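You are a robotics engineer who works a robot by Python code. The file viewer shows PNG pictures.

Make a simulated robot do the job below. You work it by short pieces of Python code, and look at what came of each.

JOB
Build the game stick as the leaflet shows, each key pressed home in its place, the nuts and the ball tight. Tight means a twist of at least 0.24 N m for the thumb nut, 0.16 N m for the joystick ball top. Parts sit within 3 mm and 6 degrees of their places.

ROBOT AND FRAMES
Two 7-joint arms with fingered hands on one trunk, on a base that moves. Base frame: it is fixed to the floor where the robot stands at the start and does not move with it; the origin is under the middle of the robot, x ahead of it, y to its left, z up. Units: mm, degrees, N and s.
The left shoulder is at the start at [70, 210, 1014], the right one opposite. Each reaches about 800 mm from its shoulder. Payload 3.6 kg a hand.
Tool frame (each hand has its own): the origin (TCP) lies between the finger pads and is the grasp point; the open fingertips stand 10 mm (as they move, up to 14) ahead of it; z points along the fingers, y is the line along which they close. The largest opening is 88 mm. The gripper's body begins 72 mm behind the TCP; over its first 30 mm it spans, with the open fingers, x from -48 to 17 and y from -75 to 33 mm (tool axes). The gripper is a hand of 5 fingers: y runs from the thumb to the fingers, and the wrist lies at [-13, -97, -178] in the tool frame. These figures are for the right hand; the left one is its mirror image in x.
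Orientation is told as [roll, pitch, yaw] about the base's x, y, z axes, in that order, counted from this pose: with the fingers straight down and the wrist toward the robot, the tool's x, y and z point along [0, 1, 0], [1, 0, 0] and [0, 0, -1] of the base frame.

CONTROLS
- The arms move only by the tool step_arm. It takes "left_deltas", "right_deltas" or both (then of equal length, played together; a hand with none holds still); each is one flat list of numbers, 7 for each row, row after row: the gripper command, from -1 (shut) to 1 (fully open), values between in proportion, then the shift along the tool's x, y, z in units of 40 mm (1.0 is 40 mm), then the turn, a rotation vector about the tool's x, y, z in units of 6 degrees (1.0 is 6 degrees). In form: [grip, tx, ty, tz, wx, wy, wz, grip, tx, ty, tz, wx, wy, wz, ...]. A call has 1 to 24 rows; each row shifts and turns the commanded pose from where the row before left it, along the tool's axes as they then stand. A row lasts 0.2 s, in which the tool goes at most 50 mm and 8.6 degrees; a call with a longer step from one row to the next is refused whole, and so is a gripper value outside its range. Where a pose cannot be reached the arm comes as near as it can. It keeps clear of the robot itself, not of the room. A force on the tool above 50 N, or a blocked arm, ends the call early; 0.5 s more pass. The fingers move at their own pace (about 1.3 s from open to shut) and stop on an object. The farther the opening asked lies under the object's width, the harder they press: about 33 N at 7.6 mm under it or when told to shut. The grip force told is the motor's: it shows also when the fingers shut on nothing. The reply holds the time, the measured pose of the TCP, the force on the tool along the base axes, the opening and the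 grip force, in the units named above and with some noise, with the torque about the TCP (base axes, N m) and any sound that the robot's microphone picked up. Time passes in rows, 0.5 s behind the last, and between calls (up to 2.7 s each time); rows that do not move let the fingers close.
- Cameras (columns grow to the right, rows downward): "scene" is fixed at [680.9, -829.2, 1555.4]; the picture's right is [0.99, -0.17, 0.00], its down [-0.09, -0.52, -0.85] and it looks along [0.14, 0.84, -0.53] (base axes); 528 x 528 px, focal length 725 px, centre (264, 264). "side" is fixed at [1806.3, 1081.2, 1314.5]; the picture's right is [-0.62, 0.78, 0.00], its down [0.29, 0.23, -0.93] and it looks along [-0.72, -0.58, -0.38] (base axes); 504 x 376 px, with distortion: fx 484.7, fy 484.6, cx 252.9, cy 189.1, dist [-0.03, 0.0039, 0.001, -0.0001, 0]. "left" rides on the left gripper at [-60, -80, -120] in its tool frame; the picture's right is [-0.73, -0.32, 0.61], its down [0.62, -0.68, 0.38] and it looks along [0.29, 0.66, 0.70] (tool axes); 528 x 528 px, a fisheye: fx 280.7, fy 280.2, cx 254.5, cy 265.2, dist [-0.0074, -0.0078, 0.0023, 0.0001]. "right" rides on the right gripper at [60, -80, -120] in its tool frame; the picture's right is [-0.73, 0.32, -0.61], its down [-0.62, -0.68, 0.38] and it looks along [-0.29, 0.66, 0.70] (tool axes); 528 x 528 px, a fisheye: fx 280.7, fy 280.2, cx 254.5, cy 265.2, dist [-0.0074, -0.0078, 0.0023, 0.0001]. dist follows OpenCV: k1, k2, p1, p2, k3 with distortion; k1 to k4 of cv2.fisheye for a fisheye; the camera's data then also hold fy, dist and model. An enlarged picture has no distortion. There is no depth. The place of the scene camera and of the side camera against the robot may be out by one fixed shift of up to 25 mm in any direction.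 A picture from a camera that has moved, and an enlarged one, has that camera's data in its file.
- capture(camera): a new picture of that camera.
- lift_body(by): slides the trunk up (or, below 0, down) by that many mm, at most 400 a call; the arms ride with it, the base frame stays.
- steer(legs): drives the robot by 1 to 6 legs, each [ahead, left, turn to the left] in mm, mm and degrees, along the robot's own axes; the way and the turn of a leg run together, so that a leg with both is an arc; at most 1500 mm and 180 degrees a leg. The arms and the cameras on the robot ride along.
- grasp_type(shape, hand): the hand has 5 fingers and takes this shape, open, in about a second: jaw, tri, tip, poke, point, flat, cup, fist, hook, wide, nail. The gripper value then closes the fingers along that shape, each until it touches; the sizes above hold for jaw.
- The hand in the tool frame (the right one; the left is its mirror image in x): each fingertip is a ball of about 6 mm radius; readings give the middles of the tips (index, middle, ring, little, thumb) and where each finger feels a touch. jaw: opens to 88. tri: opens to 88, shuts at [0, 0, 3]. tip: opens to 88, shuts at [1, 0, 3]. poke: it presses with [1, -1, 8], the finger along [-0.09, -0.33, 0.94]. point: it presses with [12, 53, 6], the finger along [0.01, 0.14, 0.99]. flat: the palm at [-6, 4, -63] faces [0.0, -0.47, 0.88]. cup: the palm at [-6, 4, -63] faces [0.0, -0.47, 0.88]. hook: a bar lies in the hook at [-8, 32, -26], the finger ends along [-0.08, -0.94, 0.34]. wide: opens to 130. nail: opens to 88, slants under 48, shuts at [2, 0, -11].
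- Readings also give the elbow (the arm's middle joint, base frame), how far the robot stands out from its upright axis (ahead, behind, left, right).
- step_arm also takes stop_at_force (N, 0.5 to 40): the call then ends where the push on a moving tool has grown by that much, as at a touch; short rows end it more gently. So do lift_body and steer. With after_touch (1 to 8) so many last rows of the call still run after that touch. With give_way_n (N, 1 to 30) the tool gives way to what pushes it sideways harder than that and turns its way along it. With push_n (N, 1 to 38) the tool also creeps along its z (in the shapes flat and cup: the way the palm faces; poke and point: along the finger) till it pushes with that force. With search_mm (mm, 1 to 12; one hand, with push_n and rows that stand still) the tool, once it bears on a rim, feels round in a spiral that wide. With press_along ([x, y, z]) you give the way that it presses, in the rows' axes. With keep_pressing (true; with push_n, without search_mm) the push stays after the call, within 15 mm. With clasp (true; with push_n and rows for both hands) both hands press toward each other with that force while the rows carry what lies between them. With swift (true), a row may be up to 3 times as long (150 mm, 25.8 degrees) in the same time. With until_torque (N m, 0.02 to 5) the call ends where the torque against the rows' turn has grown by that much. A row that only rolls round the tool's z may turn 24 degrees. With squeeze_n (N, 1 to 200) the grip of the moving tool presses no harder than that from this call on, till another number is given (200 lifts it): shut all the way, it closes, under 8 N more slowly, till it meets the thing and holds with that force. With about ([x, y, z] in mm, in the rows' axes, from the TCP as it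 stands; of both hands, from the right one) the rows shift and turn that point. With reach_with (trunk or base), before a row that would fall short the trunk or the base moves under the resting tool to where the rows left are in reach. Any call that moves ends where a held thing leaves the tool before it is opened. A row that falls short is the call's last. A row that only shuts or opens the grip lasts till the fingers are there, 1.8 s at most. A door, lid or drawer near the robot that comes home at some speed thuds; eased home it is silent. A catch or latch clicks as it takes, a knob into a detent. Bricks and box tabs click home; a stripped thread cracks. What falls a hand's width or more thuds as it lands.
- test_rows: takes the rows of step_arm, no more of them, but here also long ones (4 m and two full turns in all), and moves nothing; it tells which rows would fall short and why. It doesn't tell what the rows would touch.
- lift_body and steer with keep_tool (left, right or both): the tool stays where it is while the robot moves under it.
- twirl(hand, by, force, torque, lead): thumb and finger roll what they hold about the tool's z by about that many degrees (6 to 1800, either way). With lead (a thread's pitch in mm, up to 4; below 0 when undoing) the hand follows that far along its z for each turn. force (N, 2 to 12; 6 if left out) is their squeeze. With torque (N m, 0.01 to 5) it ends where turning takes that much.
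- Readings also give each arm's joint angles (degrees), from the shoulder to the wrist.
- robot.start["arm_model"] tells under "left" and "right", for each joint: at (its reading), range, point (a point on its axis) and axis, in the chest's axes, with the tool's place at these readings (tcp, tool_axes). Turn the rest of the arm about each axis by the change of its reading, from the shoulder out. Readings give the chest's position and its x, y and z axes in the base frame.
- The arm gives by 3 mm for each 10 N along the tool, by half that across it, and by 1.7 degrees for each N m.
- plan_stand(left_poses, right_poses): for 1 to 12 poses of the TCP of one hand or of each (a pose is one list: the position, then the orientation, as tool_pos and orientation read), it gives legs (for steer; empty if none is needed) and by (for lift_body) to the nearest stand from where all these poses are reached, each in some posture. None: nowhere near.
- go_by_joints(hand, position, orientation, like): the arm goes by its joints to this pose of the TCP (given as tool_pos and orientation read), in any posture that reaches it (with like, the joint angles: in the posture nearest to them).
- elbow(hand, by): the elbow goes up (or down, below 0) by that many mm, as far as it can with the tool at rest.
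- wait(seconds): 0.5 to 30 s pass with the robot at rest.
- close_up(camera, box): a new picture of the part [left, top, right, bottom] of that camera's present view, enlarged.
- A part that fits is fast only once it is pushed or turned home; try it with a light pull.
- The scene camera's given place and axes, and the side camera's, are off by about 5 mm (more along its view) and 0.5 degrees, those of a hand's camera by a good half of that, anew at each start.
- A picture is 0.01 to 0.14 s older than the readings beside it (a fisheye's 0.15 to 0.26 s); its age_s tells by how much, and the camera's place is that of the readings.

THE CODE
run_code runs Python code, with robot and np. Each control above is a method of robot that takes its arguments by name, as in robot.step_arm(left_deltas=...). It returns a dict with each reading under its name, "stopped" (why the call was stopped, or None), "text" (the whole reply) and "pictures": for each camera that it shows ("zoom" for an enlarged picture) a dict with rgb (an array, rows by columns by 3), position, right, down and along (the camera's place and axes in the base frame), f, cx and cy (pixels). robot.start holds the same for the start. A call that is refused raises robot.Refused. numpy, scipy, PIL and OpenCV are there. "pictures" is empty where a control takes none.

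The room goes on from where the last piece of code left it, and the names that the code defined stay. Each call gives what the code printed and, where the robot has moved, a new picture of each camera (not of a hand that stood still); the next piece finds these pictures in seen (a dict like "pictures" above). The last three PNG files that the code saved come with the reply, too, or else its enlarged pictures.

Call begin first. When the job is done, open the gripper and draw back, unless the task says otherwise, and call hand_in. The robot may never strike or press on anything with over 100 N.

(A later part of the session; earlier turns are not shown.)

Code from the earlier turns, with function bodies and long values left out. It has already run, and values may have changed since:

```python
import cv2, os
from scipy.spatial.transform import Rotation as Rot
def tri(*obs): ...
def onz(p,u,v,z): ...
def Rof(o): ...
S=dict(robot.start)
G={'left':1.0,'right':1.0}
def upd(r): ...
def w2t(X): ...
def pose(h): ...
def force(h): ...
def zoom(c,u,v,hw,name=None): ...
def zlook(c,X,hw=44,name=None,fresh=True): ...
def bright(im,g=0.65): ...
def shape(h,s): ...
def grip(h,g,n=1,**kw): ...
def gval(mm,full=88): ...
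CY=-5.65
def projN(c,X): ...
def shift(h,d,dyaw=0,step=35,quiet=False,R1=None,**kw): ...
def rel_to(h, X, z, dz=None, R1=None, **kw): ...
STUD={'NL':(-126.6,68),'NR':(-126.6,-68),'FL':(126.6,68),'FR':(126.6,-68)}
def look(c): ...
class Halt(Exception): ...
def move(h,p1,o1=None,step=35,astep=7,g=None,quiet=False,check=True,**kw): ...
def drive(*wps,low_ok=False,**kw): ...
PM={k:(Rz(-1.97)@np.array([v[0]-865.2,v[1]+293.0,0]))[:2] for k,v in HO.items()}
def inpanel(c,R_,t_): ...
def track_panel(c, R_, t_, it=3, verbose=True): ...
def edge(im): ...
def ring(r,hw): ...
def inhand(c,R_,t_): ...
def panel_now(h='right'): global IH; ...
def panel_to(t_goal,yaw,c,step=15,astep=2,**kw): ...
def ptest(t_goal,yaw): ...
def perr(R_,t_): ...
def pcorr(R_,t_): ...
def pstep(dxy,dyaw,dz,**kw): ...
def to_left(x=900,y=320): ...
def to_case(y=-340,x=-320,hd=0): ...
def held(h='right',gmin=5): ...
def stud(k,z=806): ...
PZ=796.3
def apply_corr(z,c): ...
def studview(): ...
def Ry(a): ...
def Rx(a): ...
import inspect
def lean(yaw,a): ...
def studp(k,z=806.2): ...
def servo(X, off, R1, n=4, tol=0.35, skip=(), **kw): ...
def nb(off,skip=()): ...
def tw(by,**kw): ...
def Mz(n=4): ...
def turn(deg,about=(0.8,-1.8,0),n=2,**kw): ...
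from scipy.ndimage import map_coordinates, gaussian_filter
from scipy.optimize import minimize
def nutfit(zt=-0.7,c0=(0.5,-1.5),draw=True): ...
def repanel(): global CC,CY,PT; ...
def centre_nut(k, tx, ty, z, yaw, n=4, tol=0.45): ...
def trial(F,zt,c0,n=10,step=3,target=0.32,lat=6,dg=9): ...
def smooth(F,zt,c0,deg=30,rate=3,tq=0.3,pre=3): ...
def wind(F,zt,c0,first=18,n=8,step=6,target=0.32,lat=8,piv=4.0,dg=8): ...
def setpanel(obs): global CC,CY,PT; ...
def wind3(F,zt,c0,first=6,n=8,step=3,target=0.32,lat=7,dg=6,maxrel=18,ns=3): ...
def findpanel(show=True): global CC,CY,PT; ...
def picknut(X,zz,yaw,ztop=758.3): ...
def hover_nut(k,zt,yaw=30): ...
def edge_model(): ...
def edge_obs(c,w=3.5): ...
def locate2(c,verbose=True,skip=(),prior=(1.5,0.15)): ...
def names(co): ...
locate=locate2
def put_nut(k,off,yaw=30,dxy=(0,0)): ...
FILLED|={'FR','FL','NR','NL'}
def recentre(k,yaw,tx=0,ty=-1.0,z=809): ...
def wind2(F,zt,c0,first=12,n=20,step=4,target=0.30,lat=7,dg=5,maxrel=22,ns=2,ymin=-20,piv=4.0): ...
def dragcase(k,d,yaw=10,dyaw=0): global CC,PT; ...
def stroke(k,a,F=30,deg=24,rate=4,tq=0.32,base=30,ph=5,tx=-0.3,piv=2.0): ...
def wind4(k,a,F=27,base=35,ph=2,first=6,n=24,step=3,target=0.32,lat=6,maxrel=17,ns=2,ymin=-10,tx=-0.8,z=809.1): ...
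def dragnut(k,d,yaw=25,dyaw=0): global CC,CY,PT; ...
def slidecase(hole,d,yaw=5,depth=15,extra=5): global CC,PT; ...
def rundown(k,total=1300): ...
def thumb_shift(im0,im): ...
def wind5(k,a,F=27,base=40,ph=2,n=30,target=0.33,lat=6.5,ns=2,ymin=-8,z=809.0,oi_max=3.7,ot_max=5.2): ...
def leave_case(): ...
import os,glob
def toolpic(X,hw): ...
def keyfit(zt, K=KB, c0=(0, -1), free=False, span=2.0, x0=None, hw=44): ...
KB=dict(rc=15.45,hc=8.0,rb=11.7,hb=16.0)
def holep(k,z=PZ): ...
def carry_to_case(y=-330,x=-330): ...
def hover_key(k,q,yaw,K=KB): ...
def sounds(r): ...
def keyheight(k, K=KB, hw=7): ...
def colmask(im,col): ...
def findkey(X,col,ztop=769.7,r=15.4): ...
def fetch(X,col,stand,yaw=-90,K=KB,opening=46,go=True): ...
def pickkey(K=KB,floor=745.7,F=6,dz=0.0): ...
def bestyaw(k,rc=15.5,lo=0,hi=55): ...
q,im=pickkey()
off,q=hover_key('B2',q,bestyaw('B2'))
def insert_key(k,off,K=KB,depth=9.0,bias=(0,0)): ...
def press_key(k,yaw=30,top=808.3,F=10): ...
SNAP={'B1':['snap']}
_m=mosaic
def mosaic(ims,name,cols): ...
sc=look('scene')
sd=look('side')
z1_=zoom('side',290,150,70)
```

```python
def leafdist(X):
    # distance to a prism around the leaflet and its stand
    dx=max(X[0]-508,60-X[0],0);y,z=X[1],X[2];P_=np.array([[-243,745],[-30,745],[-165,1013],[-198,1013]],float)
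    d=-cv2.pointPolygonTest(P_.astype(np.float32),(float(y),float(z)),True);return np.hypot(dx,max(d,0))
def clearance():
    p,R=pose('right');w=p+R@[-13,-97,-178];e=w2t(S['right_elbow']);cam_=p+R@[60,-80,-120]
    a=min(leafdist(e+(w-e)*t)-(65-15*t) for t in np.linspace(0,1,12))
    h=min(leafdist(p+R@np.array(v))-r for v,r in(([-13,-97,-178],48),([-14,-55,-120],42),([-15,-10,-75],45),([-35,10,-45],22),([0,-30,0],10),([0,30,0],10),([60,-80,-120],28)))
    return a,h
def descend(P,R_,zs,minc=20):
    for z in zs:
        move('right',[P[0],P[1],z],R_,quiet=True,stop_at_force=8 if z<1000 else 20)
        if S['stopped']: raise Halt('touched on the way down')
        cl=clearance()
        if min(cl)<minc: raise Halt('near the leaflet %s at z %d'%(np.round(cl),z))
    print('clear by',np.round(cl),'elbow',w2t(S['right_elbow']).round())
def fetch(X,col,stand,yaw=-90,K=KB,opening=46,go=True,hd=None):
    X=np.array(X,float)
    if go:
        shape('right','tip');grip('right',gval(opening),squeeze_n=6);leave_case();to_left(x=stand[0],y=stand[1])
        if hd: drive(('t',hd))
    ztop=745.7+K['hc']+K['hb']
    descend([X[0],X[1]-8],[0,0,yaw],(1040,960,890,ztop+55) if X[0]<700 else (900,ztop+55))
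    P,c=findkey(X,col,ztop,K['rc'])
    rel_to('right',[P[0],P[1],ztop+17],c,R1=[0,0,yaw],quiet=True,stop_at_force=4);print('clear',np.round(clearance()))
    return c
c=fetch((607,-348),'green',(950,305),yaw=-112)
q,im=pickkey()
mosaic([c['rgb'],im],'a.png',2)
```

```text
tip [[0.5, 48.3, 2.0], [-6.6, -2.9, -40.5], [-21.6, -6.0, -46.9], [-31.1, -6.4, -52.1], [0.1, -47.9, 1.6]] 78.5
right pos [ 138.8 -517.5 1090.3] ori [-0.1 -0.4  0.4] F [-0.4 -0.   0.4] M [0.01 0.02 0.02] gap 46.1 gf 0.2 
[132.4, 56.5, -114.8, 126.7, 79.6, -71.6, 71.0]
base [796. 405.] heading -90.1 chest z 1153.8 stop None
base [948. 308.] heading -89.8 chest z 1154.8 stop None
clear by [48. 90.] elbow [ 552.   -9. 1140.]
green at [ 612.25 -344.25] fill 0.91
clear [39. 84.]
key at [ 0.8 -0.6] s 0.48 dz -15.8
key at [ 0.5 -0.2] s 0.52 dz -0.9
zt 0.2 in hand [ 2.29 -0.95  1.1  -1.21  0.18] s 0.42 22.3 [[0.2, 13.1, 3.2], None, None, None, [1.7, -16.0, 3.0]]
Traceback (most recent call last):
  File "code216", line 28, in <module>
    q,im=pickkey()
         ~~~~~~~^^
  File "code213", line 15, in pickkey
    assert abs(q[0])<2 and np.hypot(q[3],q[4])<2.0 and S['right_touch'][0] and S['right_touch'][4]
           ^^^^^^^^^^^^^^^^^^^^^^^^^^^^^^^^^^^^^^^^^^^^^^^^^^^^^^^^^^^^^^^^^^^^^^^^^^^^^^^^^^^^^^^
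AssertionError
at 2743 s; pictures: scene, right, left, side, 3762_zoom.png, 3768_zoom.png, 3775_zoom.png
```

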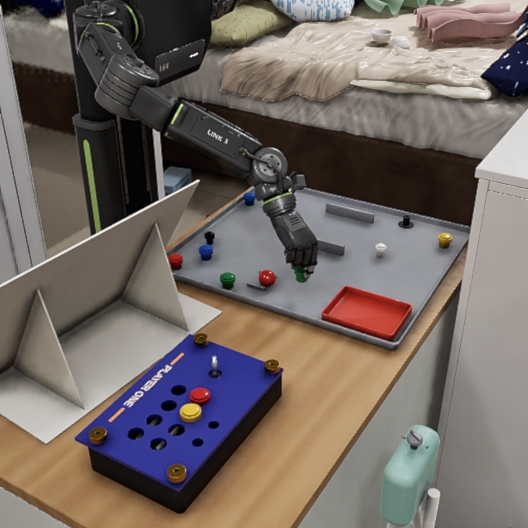

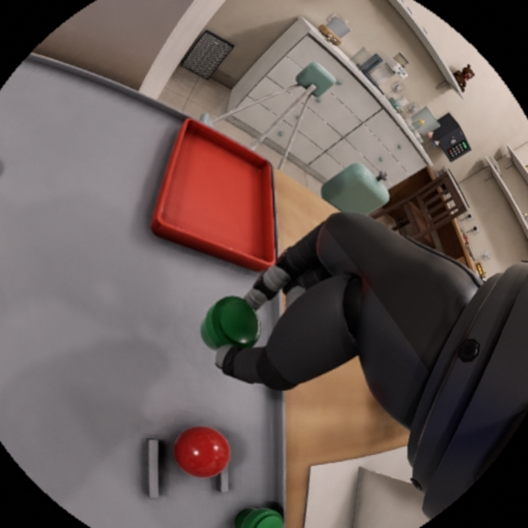

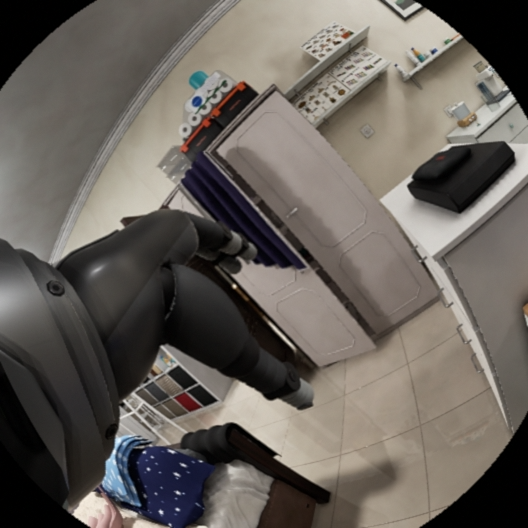

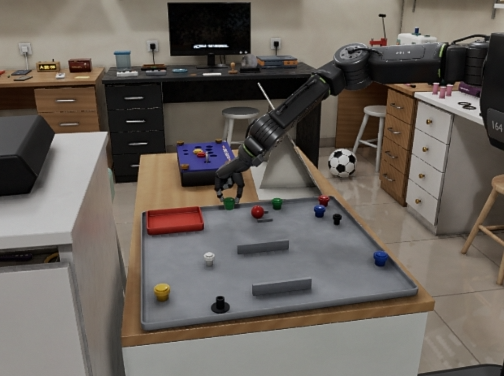

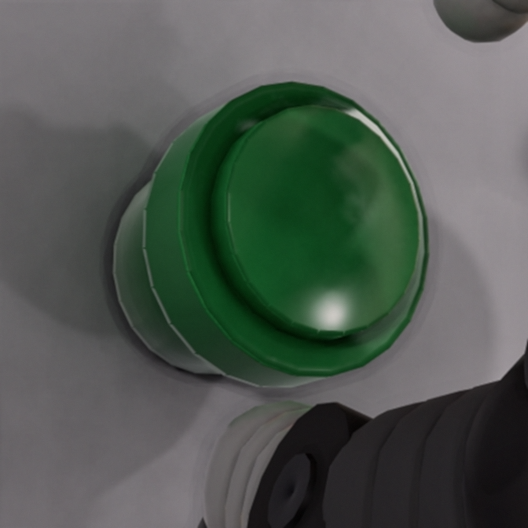

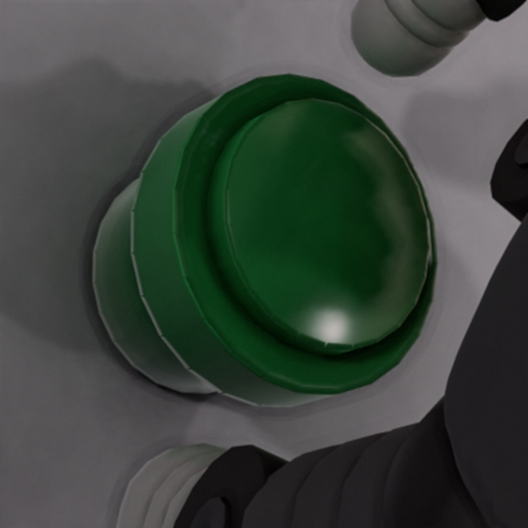

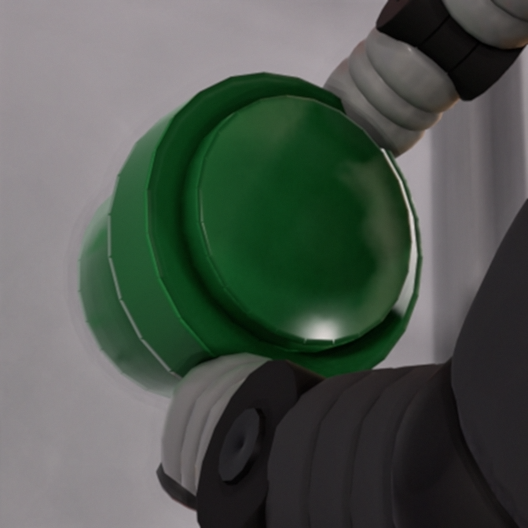

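```python
def regrip(K=KB,opening=46,**kw):
    shift('right',[0,0,-26],step=6,quiet=True,stop_at_force=3);shift('right',[0,0,-13],step=1.5,stop_at_force=2,quiet=True)
    grip('right',gval(opening));shift('right',[0,0,3],quiet=True)
    return pickkey(K,**kw)
q,im=regrip()
mosaic([im],'a.png',1)
```

```text
key at [ 2.2 -1.5] s 0.50 dz -2.7
key at [-0.3 -0.1] s 0.50 dz -1.2
key at [ 1.2 -0.4] s 0.51 dz 0.7
key at [ 0.1 -0.6] s 0.48 dz -0.3
zt -0.4 in hand [ 0.66 -0.99  0.21  0.07  0.35] s 0.43 25.4 [[1.6, 13.5, 3.0], None, None, None, [0.4, -16.9, 1.8]]
at 2757 s; pictures: scene, right, side, a.png
```

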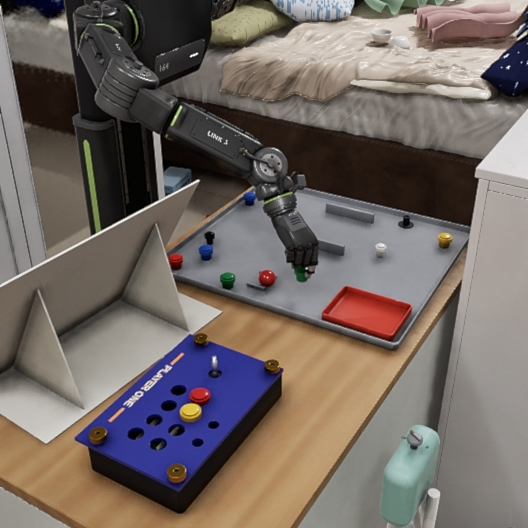

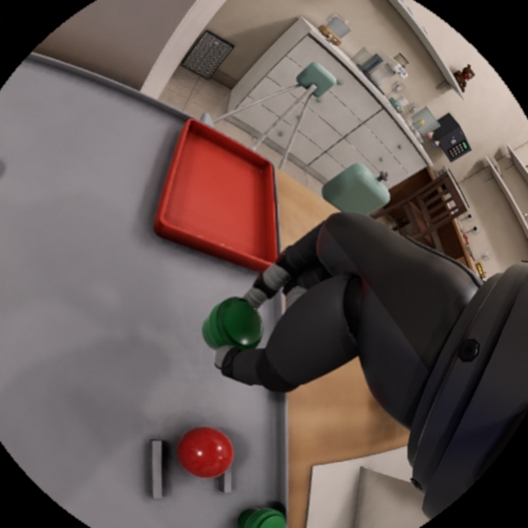

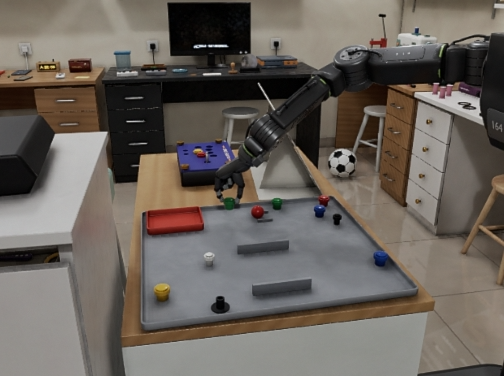

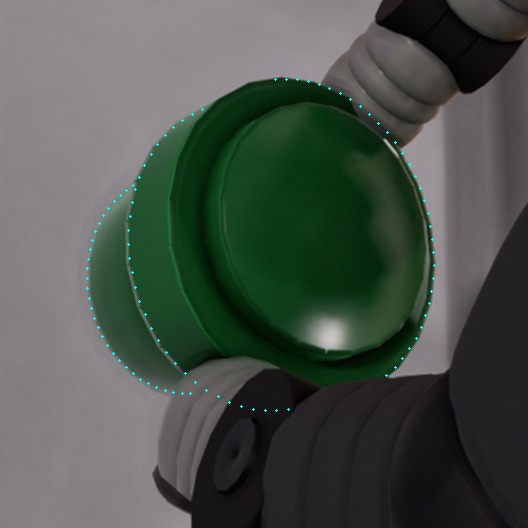

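```python
def place(k,q,K=KB,depth=9.0,top=808.3):
    off,q=hover_key(k,q,bestyaw(k,K['rc']),K)
    os.replace('a.png','h.png')
    insert_key(k,off,K,depth)
    return press_key(k,top=top)
carry_to_case()
print(place('B3',q))
```

```text
right pos [ 762.3 -162.1 1086.4] ori [ -0.4  -0.2 -89.8] F [ 1.1  0.4 -0.1] M [-0.01  0.03  0.02] gap 24.3 gf 6.0 
base [-480.  385.] heading -89.0 chest z 1151.4 stop None
base [-460. -323.] heading 0.8 chest z 1152.0 stop None
base [-333. -328.] heading 0.0 chest z 1153.3 stop None
yaw (np.float64(5.644137529631298), 55)
in hand [ 1.68 -0.71 -0.01  0.11  0.45] s 0.39 [1.3, 13.8, 2.3] [1.5, -15.7, 1.5]
err [  1.88   0.62 -31.48] ori [ 0.2  0.3 55.1]
err [-1.19  0.54 -1.  ] ori [ 0.  -0.1 55.1]
err [-0.12  0.16 -0.44] ori [-0.  -0.1 55.1]
err [ -0.12   0.16 -14.94] ori [-0.  -0.1 55.1]
err [ 1.24 -0.68  0.35] ori [-0.   0.  54.7]
err [-0.58 -0.37 -0.18] ori [-0.   0.  55.2]
err [-0.48 -0.36 -0.03] ori [-0.   0.  55.2]
end [ 0.23  0.12 -0.41]
pt [ 155.04 -394.52  793.9 ] F [0.35 0.1  1.66] M [0.02, 0.02, 0.05] gap 22.6 [0.1, 14.1, 2.9] [0.9, -15.4, 1.8]
stopped True [] key [ 2.5 -1.1] 0.35
Traceback (most recent call last):
  File "code218", line 7, in <module>
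    print(place('B3',q))
          ~~~~~^^^^^^^^
  File "code218", line 4, in place
    insert_key(k,off,K,depth)
    ~~~~~~~~~~^^^^^^^^^^^^^^^
  File "code214", line 6, in insert_key
    mosaic([im,zlook('side',holep(k,PZ+10),12)['rgb']],'a.png',2);raise Halt('key not in')
                                                                  ^^^^^^^^^^^^^^^^^^^^^^^^
Halt: key not in
at 2795 s; pictures: scene, right, left, side, h.png, a.png
```

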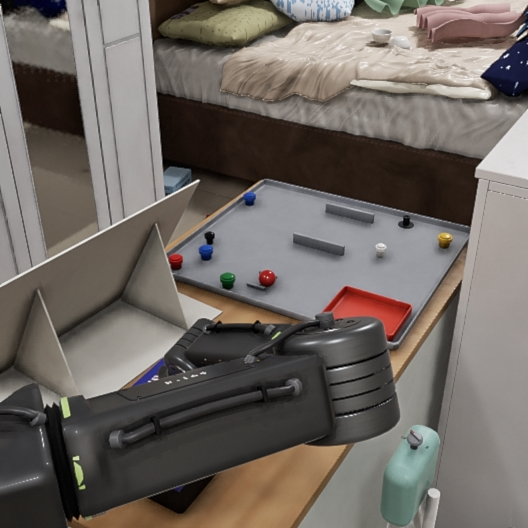

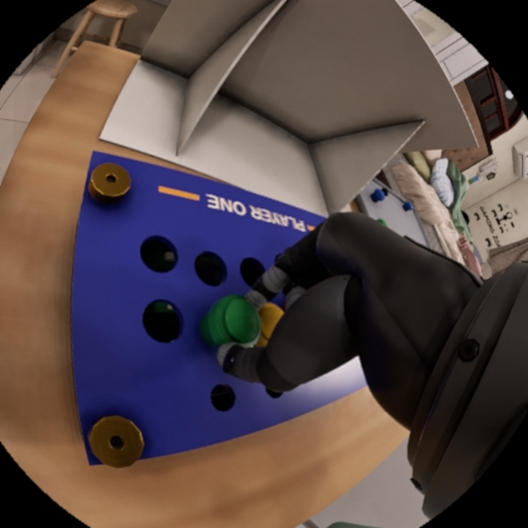

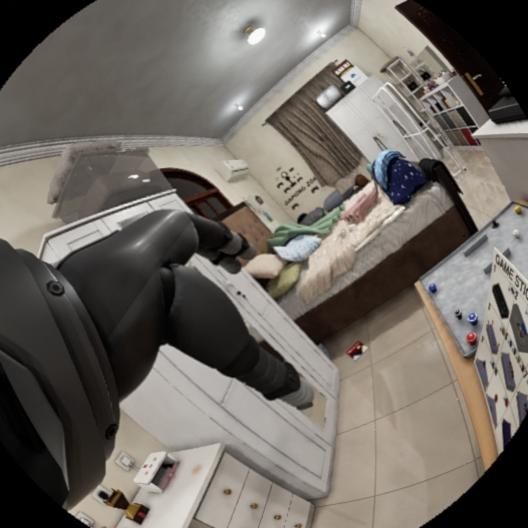

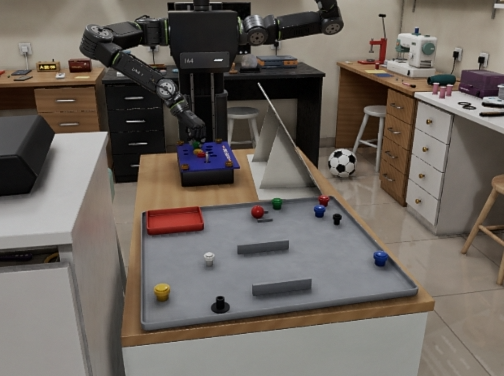

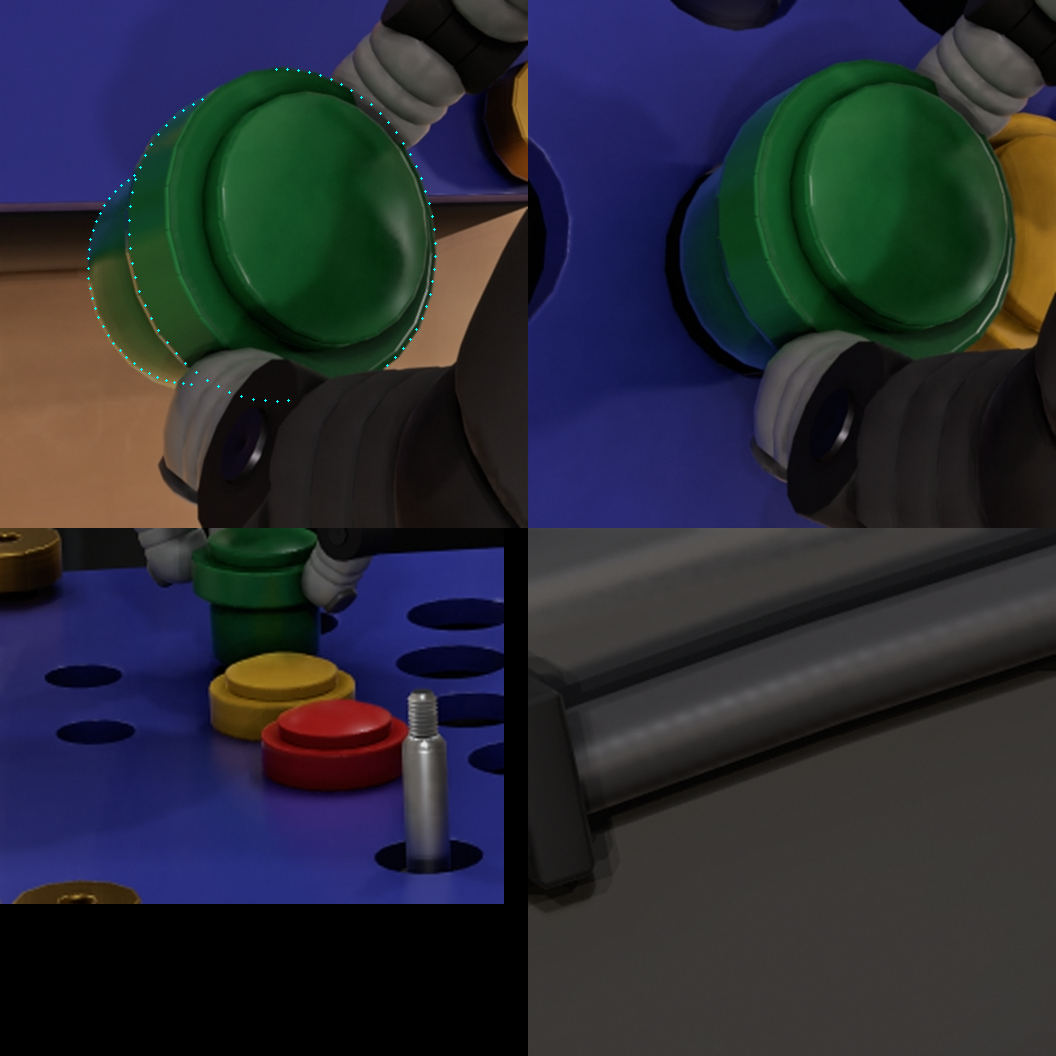

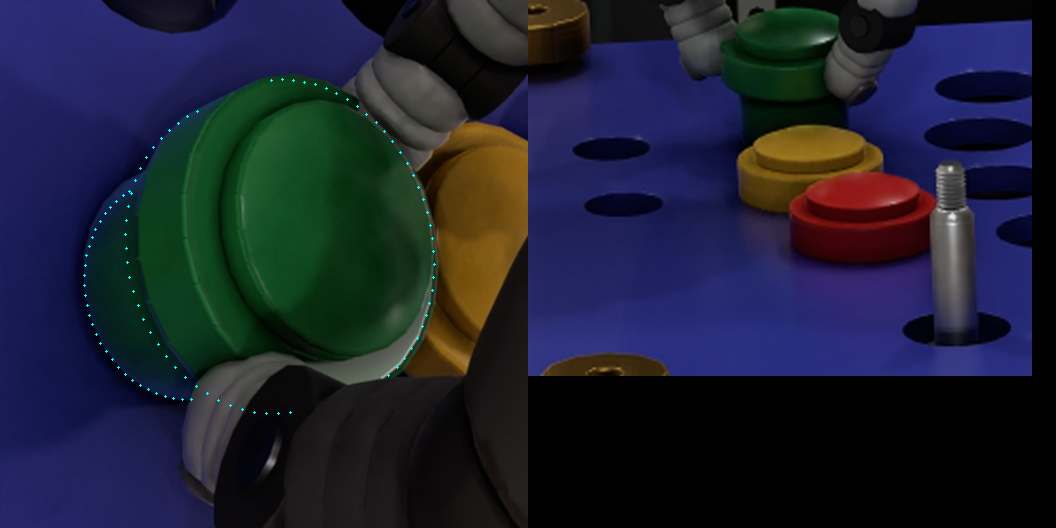

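```python
shift('right',[0,0,6],quiet=True)
def keyfit2(zt,K,c0):
    # free fit from several starting tilts
    c=look('right');p,R=c['tool'];zz,t=toolpic(p+R@[c0[0],c0[1],zt+8],44)
    g=np.log(zz['rgb'].astype(float)+12);gx=gaussian_filter(g,(1.6,1.6,0),order=(0,1,0));gy=gaussian_filter(g,(1.6,1.6,0),order=(1,0,0))
    ac=np.arctan2(t['position'][1]-c0[1],t['position'][0]-c0[0]);H=K['hc']+K['hb'];P=[]
    for r_a,h,an in [(K['rc']-0.1,0.15,np.arange(90,236,5)),(K['rc']-0.1,K['hc']-0.15,np.arange(-35,86,5)),(K['rb']-0.15,H-0.6,np.arange(-60,71,5)),(K['rc']-0.2,0.1,np.arange(-30,86,8))]:
        an=np.radians(an)+ac;P.append(np.c_[r_a*np.cos(an),r_a*np.sin(an),np.full(len(an),h),-np.sin(an),np.cos(an),0*an])
    P=np.vstack(P)
    def pts(q):
        Rk=Rot.from_rotvec([-q[4]/H,q[3]/H,0]).as_matrix();X=P[:,:3]@Rk.T+q[:3];u=projN(t,X);v=projN(t,X+0.1*P[:,3:]@Rk.T)-u;v/=np.linalg.norm(v,axis=1)[:,None];return u,np.c_[v[:,1],-v[:,0]]
    def score(q):
        u,n=pts(q);d=0
        for ch in range(3): d=d+(map_coordinates(gx[...,ch],u.T[::-1],order=1)*n[:,0]+map_coordinates(gy[...,ch],u.T[::-1],order=1)*n[:,1])**2
        return -np.mean(np.sqrt(np.sqrt(d)+1e-4))+0.003*(q[2]-zt)**2+0.002*q[4]**2
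    st_=sorted([(score(v),tuple(v)) for v in [np.array([c0[0]+dx,c0[1]+dy,zt,tx,0.3]) for dx in np.arange(-2,2.1,0.5) for dy in np.arange(-1.5,1.6,0.5) for tx in np.arange(-4,4.1,1)]])[:5]
    b=min([minimize(score,np.array(v),method='Nelder-Mead',options=dict(initial_simplex=np.array(v)+np.r_[np.zeros((1,5)),0.5*np.eye(5)],xatol=.02,fatol=1e-5,maxfev=500)) for s,v in st_],key=lambda r:r.fun)
    im=zz['rgb'].copy()
    for u in pts(b.x)[0]: cv2.circle(im,(int(round(u[0])),int(round(u[1]))),1,(0,255,255),-1)
    return b.x,-b.fun,im
q,s,im=keyfit2(0,KB,(1.5,-0.8));print(q.round(2),s,S['right_touch'])
mosaic([im,zlook('side',holep('B3',PZ+15),12)['rgb']],'a.png',2)
```

```text
[ 3.01 -1.6  -1.23 -0.07 -0.35] 0.4465093486167676 [[0.3, 12.9, 3.2], None, None, None, [1.5, -15.5, 1.8]]
at 2797 s; pictures: scene, right, side, a.png
```

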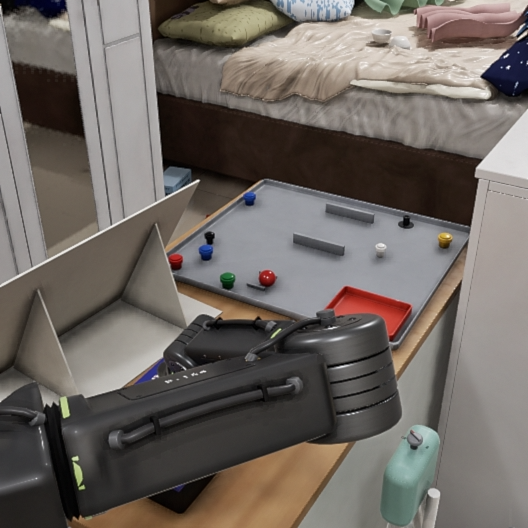

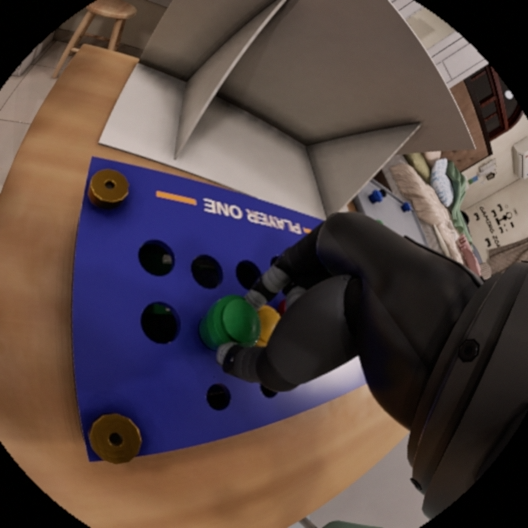

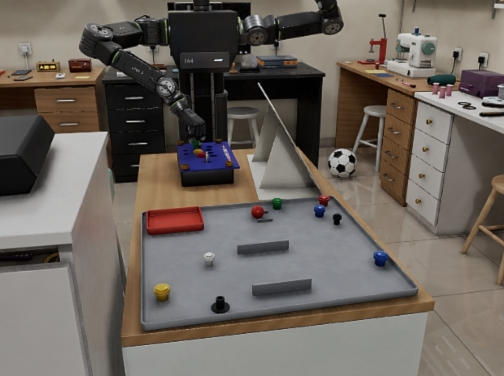

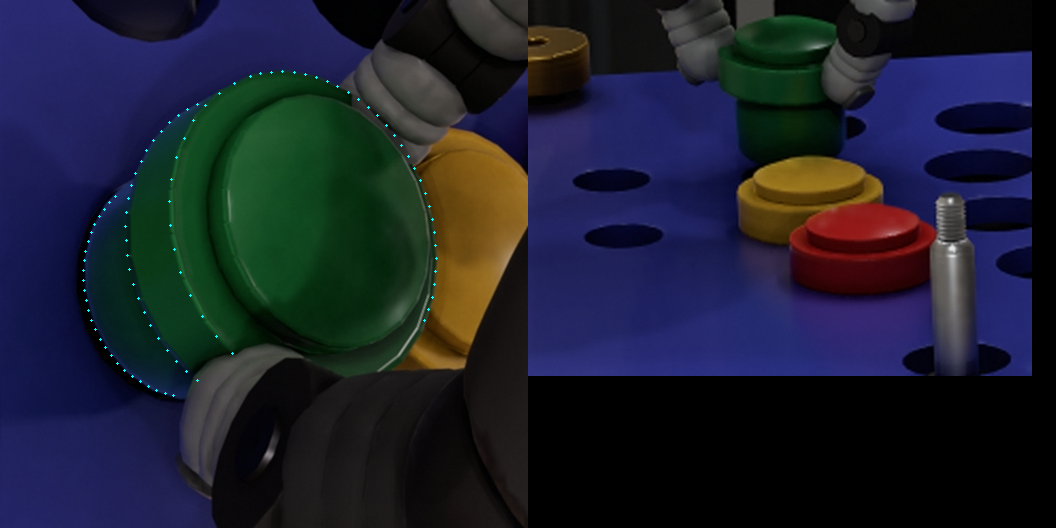

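```python
def live_align(k,q,yaw,K=KB,h=2.5,n=6,tol=0.55):
    H=K['hc']+K['hb']
    for i in range(n):
        c=locate(look('right'),verbose=False);assert 'corr' in c
        q,s,im=keyfit2(q[2],K,q[:2]);off=np.array([q[0]+q[3],q[1]+q[4],q[2]+H]);p,R=c['tool']
        e=holep(k,PZ+h)-(p+R@off);print('key',q.round(1),'s %.2f'%s,'err',e.round(2))
        if np.hypot(*e[:2])<tol and abs(e[2])<1.5: break
        if i==n-1: break
        Rb=Rof([0,0,yaw]);rel_to('right',holep(k,PZ+h)-Rb@off,c,R1=Rb,quiet=True,stop_at_force=2.5)
    return q,off,e,im
q,off,e,im=live_align('B3',q,55)
insert_key('B3',off,bias=e[:2])
print(press_key('B3'))
```

```text
key [ 3.1 -1.7 -1.4 -0.1 -0.3] s 0.46 err [ 2.6   1.12 -2.47]
key [ 3.1 -1.7 -1.5 -0.1 -0.4] s 0.45 err [ 0.58 -0.08  0.25]
key [ 3.1 -1.7 -1.5 -0.1 -0.3] s 0.46 err [-0.75  0.33 -0.37]
key [ 3.1 -1.7 -1.5 -0.1 -0.3] s 0.45 err [ 0.15 -0.3   0.36]
pt [ 155.47 -394.26  787.56] F [ 0.83 -0.92  0.35] M [-0.03, 0.01, -0.03] gap 18.2 [1.2, 12.5, 3.7] [1.2, -17.4, 2.1]
stopped False [] key [ 5.1 -3.1] 0.32
[]
poke [[1.7, 1.5, 3.4], [-7.4, -3.0, -33.8], [-21.4, -4.9, -42.3], [-31.8, -6.8, -48.2], [10.9, 1.5, -30.8]] 0.0
err [ -4.14  -4.51 -18.65] ori [-0.1 -0.1 55.2]
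err [ 0.23  0.14 -1.46] ori [-0.   0.1 29.8]
err [ 0.2  -0.05  0.2 ] ori [ 0.   0.1 29.9]
touch ['heard: snap']
pt [ 155.15 -394.29  808.01] F [ 0.48 -0.61  2.37] M [-0.01, 0.02, 0.0] gap 0.0 [5.3, 4.1, 8.8] None
push [] None [0.7 0.7 9.6]
pt [ 154.56 -394.19  808.06] F [ 0.49  1.14 10.34] M [0.04, 0.03, -0.02] gap 0.0 [4.5, 3.6, 8.7] None
['heard: snap']
at 2818 s; pictures: scene, right, side, a.png
```

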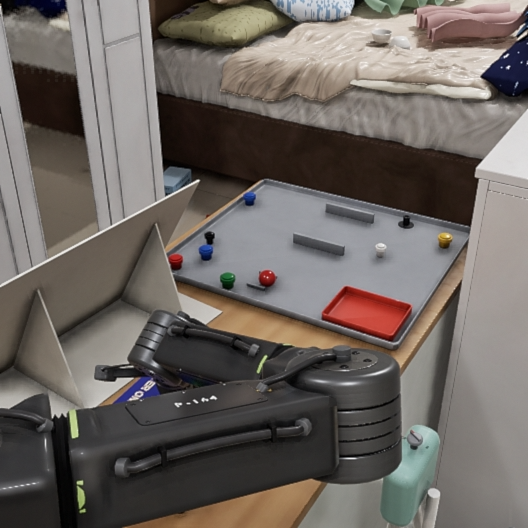

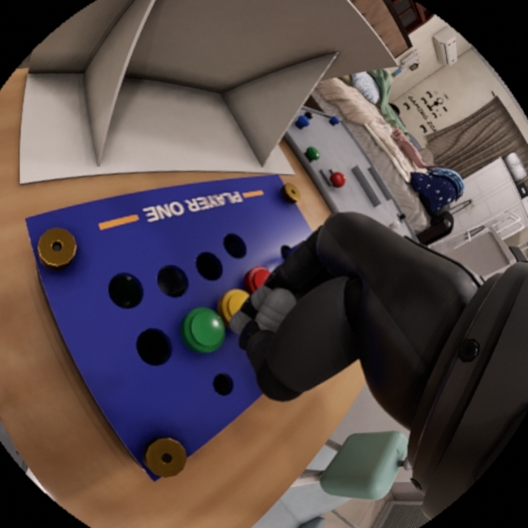

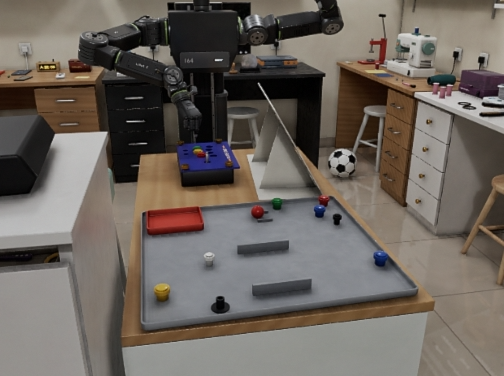

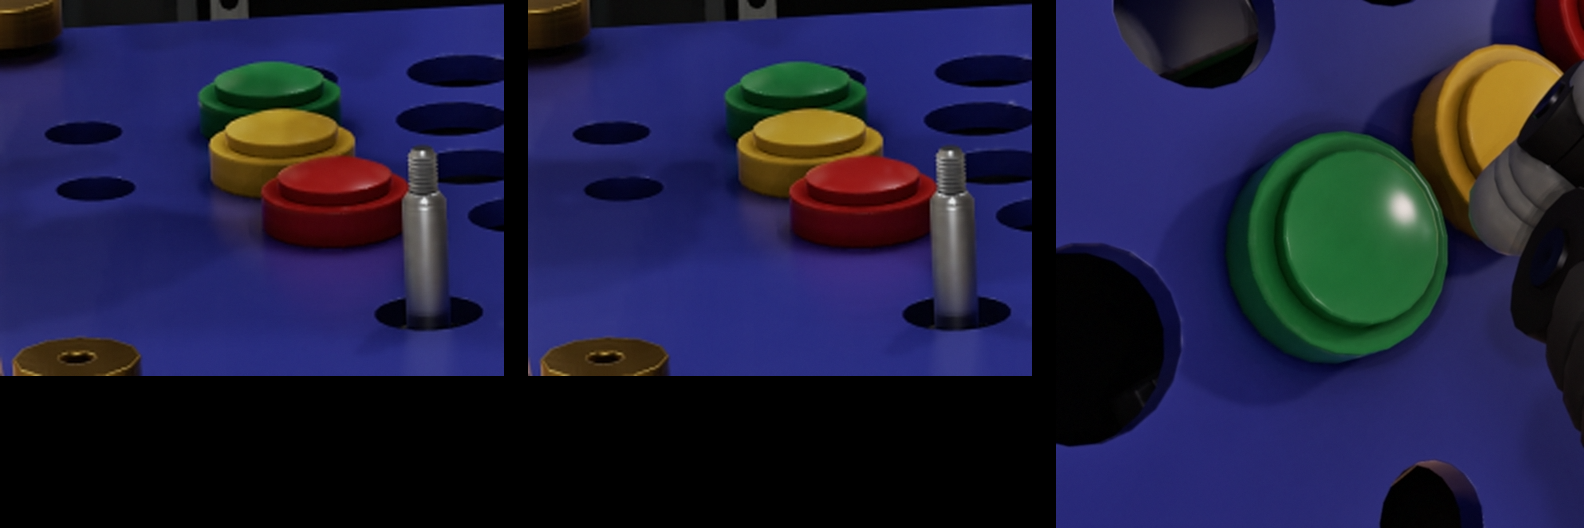

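```python
def pickkey(K=KB,floor=745.7,F=5,dz=0.0,tries=3,opening=46):
    ztop=floor+K['hc']+K['hb'];zg=ztop-K['hc']/2+3.3+dz
    for tr in range(tries):
        for i in range(9):
            p,R=look('right')['tool'];q,s,im,T_=keyfit(p[2]-ztop,K=K,c0=(0,-0.6),span=3.2);p,R=T_
            e=np.array([q[0]+0.3,q[1]+0.6,0]);d=R@e;d[2]=zg-p[2]
            ok=abs(e[0])<0.6 and abs(e[1])<1.2 and abs(d[2])<1.2
            if ok or i==8: break
            if np.hypot(*d[:2])>3: d[2]=0 if abs(d[2])>5 else d[2]
            shift('right',d*[0.85,0.85,1],quiet=True,stop_at_force=3)
        print('key at',q[:2].round(1),'s %.2f'%s,'dz %.1f'%d[2],'after',i)
        assert abs(e[0])<1.2 and abs(e[1])<2 and abs(d[2])<1.8 and s>0.28
        zt=p[2]-ztop
        grip('right',-1,squeeze_n=F);grip('right',-1,n=3)
        shift('right',[0,0,35],step=8,quiet=True)
        q,s,im=keyfit2(zt,K,(-0.2,-0.6));print('zt %.1f'%zt,'in hand',q.round(2),'s %.2f'%s,S['right_finger_gap'],S['right_touch'])
        assert S['right_touch'][0] and S['right_touch'][4]
        if -1.5<q[0]<0.7 and np.hypot(q[3],q[4])<1.6: return q,im
        if tr<tries-1:
            shift('right',[0,0,-26],step=6,quiet=True,stop_at_force=3);shift('right',[0,0,-13],step=1.5,stop_at_force=2,quiet=True)
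            grip('right',gval(opening));shift('right',[0,0,3],quiet=True)
    raise Halt('poor grip')
def place(k,q,K=KB,depth=9.0,top=808.3):
    yaw=bestyaw(k,K['rc']);H=K['hc']+K['hb']
    move('right',[205,-490,905],[0,0,yaw],quiet=True)
    q,s,im0=keyfit2(q[2],K,q[:2]);print('in hand',q.round(2),'s %.2f'%s);assert s>0.3
    off=np.array([q[0]+q[3],q[1]+q[4],q[2]+H])
    move('right',holep(k,870),[0,0,yaw],quiet=True)
    servo(holep(k,PZ+17),off,[0,0,yaw],tol=1.5,n=2,stop_at_force=3)
    q,off,e,im=live_align(k,q,yaw,K,n=8)
    mosaic([im0,im],'h.png',2);assert np.hypot(*e[:2])<0.9
    insert_key(k,off,K,depth,bias=e[:2])
    return press_key(k,top=top)
c=fetch((893,-50),'blue',(1010,430))
q,im=pickkey()
carry_to_case()
print(place('B4',q))
```

```text
tip [[0.1, 45.7, 3.4], [-7.7, -4.2, -39.6], [-20.8, -5.9, -46.1], [-30.9, -7.0, -51.8], [0.3, -47.7, 1.7]] 77.4
right pos [ 138.8 -517.9 1091.4] ori [0.1 0.2 0.4] F [-0.2 -0.1  0.2] M [-0.03  0.03 -0.01] gap 46.3 gf 0.0 
[131.8, 57.4, -113.4, 126.1, 80.5, -72.6, 69.4]
base [869. 389.] heading -90.7 chest z 1151.8 stop None
base [1004.  417.] heading -90.4 chest z 1152.0 stop None
clear by [252. 329.] elbow [ 636.   89. 1154.]
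blue at [892.25 -49.25] fill 0.94
clear [242. 324.]
key at [-0.5 -0.7] s 0.52 dz 0.5 after 1
zt -1.2 in hand [-0.18 -1.09 -0.29 -0.69  0.06] s 0.45 24.9 [[0.7, 14.1, 2.8], None, None, None, [1.6, -16.9, 2.7]]
right pos [ 808.2  -53.3 1088.3] ori [  0.3   0.1 -90.3] F [-0.1 -0.1 -0.4] M [ 0.04 -0.02 -0.01] gap 24.6 gf 5.1 
base [-450.  407.] heading -90.4 chest z 1153.8 stop None
base [-464. -323.] heading -0.9 chest z 1155.2 stop None
base [-327. -333.] heading 0.3 chest z 1155.0 stop None
yaw (7.8, 50)
in hand [ 2.18 -1.81 -1.08 -0.94  1.05] s 0.38
err [  1.71   1.36 -34.76] ori [-0.1 -0.2 50. ]
err [ 1.01  0.5  -0.2 ] ori [ 0.1  0.4 50. ]
key [ 2.4 -1.6 -0.7 -1.1  0.4] s 0.43 err [  1.29   0.75 -14.28]
key [ 2.7 -2.1 -1.6 -1.1  0.5] s 0.45 err [-0.01 -0.59 -1.11]
key [ 2.7 -2.1 -1.7 -1.1  0.5] s 0.46 err [-0.51  0.21  0.33]
key [ 2.7 -2.1 -1.7 -1.1  0.5] s 0.45 err [-0.03 -0.83 -0.11]
key [ 2.7 -2.1 -1.7 -1.1  0.5] s 0.46 err [-0.55  0.94  0.24]
key [ 2.7 -2.1 -1.7 -1.1  0.5] s 0.45 err [-0.   -0.18 -0.23]
pt [ 120.23 -388.11  795.26] F [-0.2  -0.75 -0.17] M [-0.01, -0.03, -0.01] gap 22.6 [0.1, 13.7, 3.3] [-0.1, -16.0, 1.9]
stopped True [] key [ 1.4 -3.1] 0.34
Traceback (most recent call last):
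  File "code221", line 37, in <module>
    print(place('B4',q))
          ~~~~~^^^^^^^^
  File "code221", line 32, in place
    insert_key(k,off,K,depth,bias=e[:2])
    ~~~~~~~~~~^^^^^^^^^^^^^^^^^^^^^^^^^^
  File "code214", line 6, in insert_key
    mosaic([im,zlook('side',holep(k,PZ+10),12)['rgb']],'a.png',2);raise Halt('key not in')
                                                                  ^^^^^^^^^^^^^^^^^^^^^^^^
Halt: key not in
at 2904 s; pictures: scene, right, side, h.png, a.png
```

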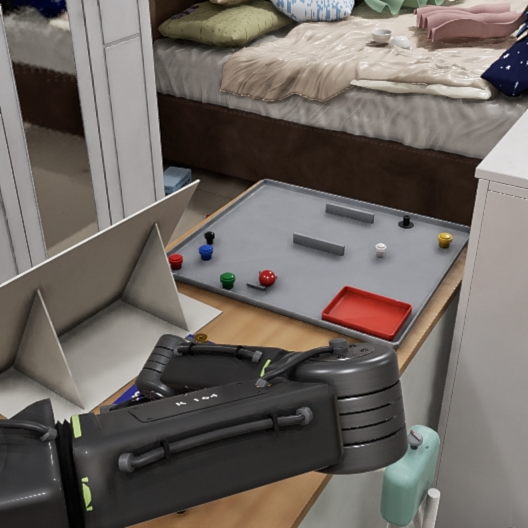

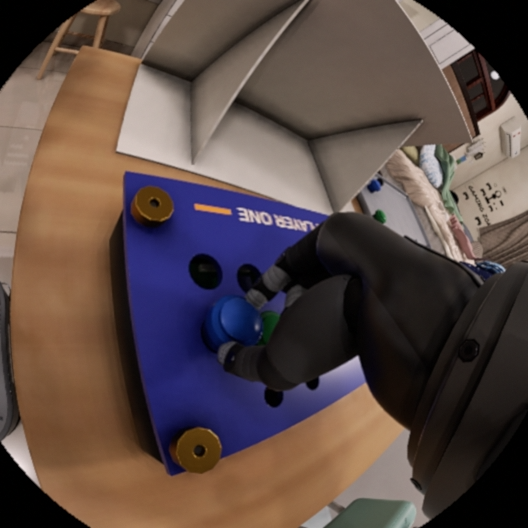

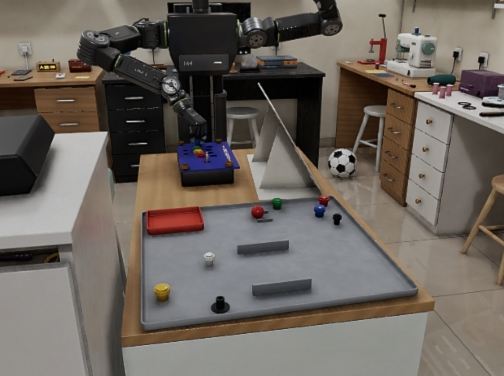

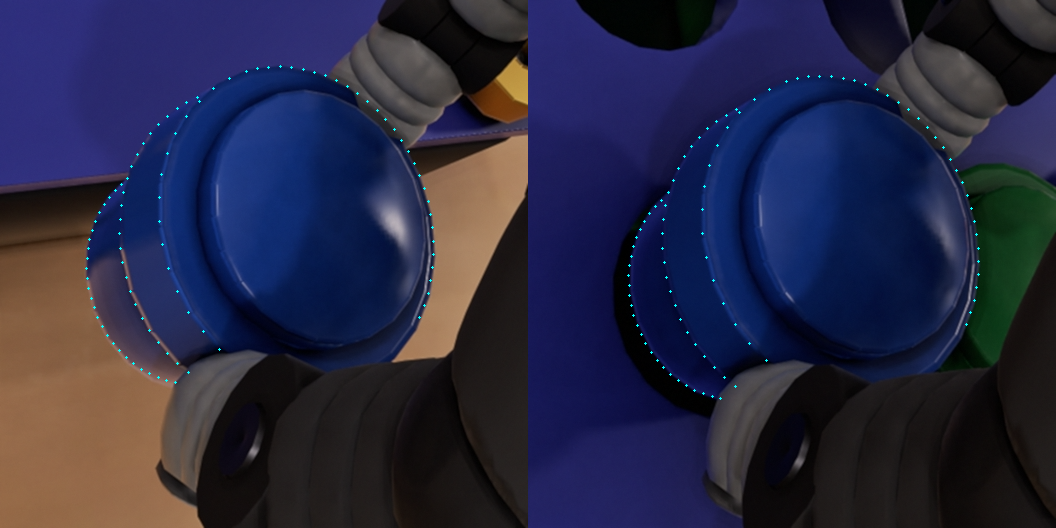

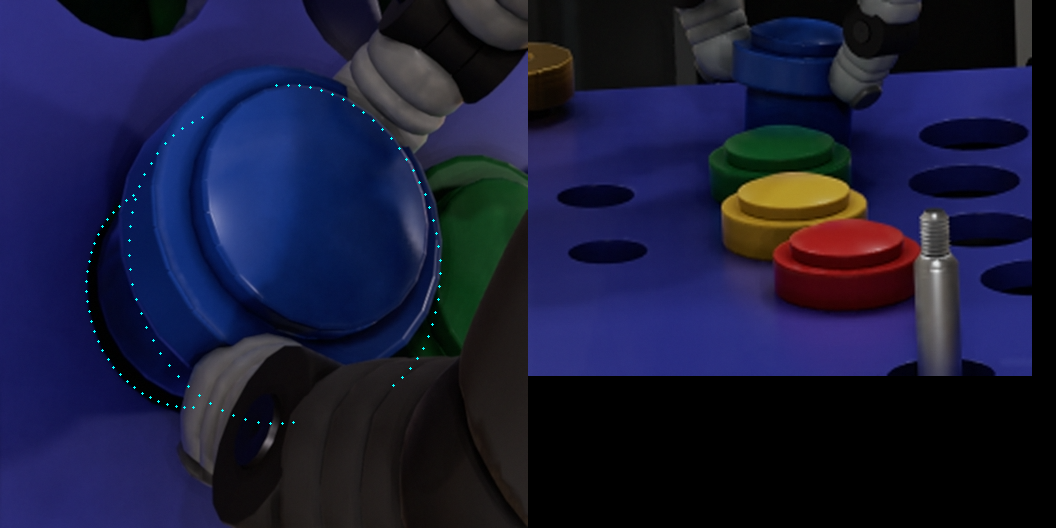

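```python
def live_align(k,q,yaw,K=KB,h=1.8,n=8,tol=0.5):
    H=K['hc']+K['hb']
    for i in range(n):
        c=locate(look('right'),verbose=False);assert 'corr' in c
        q,s,im=keyfit2(q[2],K,q[:2]);Rk=Rot.from_rotvec([-q[4]/H,q[3]/H,0]).as_matrix();off=q[:3]+Rk@[0,0,H];p,R=c['tool']
        e=holep(k,PZ+h)-(p+R@off);ax=R@Rk@[0,0,1.];tilt=np.degrees(np.arccos(-ax[2]));print('key',q.round(1),'s %.2f'%s,'err',e.round(2),'tilt %.1f'%tilt)
        if np.hypot(*e[:2])<tol and abs(e[2])<1.2 and tilt<2.5: break
        if i==n-1: break
        Rb=Rof([0,0,yaw])@Rot.from_rotvec([-0.5*q[4]/H,q[3]/H,0]).as_matrix().T if tilt>=2 else R
        d=holep(k,PZ+h)-Rb@off-p
        if np.linalg.norm(d)<2.5 and tilt<2: d[:2]*=0.75
        rel_to('right',p+d,c,R1=Rb,quiet=True,stop_at_force=2.5)
    return q,off,e,im
shift('right',[0,0,3.5],quiet=True)
q,off,e,im=live_align('B4',np.array([2.7,-2.1,-1.7,0,0]),50)
zz=zlook('right',holep('B4',PZ+3),36,fresh=False)
mosaic([im,bright(zz['rgb'],1.6)],'a.png',2)
```

```text
key [ 3.6 -1.3 -1.9 -2.1 -0.2] s 0.44 err [ 0.27 -0.9  -0.99] tilt 5.0
key [ 3.7 -1.4 -2.1 -2.1 -0.2] s 0.45 err [-0.43  0.59  0.19] tilt 0.5
key [ 3.7 -1.5 -2.2 -2.1 -0.1] s 0.45 err [-0.5   0.58 -0.19] tilt 0.4
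key [ 3.8 -1.4 -2.1 -2.2 -0.2] s 0.45 err [0.69 0.2  0.4 ] tilt 0.5
key [ 4.3 -1.6 -2.1 -1.9  0.1] s 0.45 err [ 0.49 -1.02 -0.46] tilt 0.6
key [ 3.8 -1.7 -2.3 -2.  -0.1] s 0.45 err [-0.52  0.46  0.05] tilt 0.5
key [ 3.9 -1.6 -2.2 -2.1 -0.2] s 0.45 err [-0.54  0.42  0.09] tilt 0.5
key [ 3.9 -1.7 -2.3 -2.  -0.1] s 0.45 err [ 0.7   0.06 -0.41] tilt 0.4
at 2913 s; pictures: scene, right, side, a.png
```

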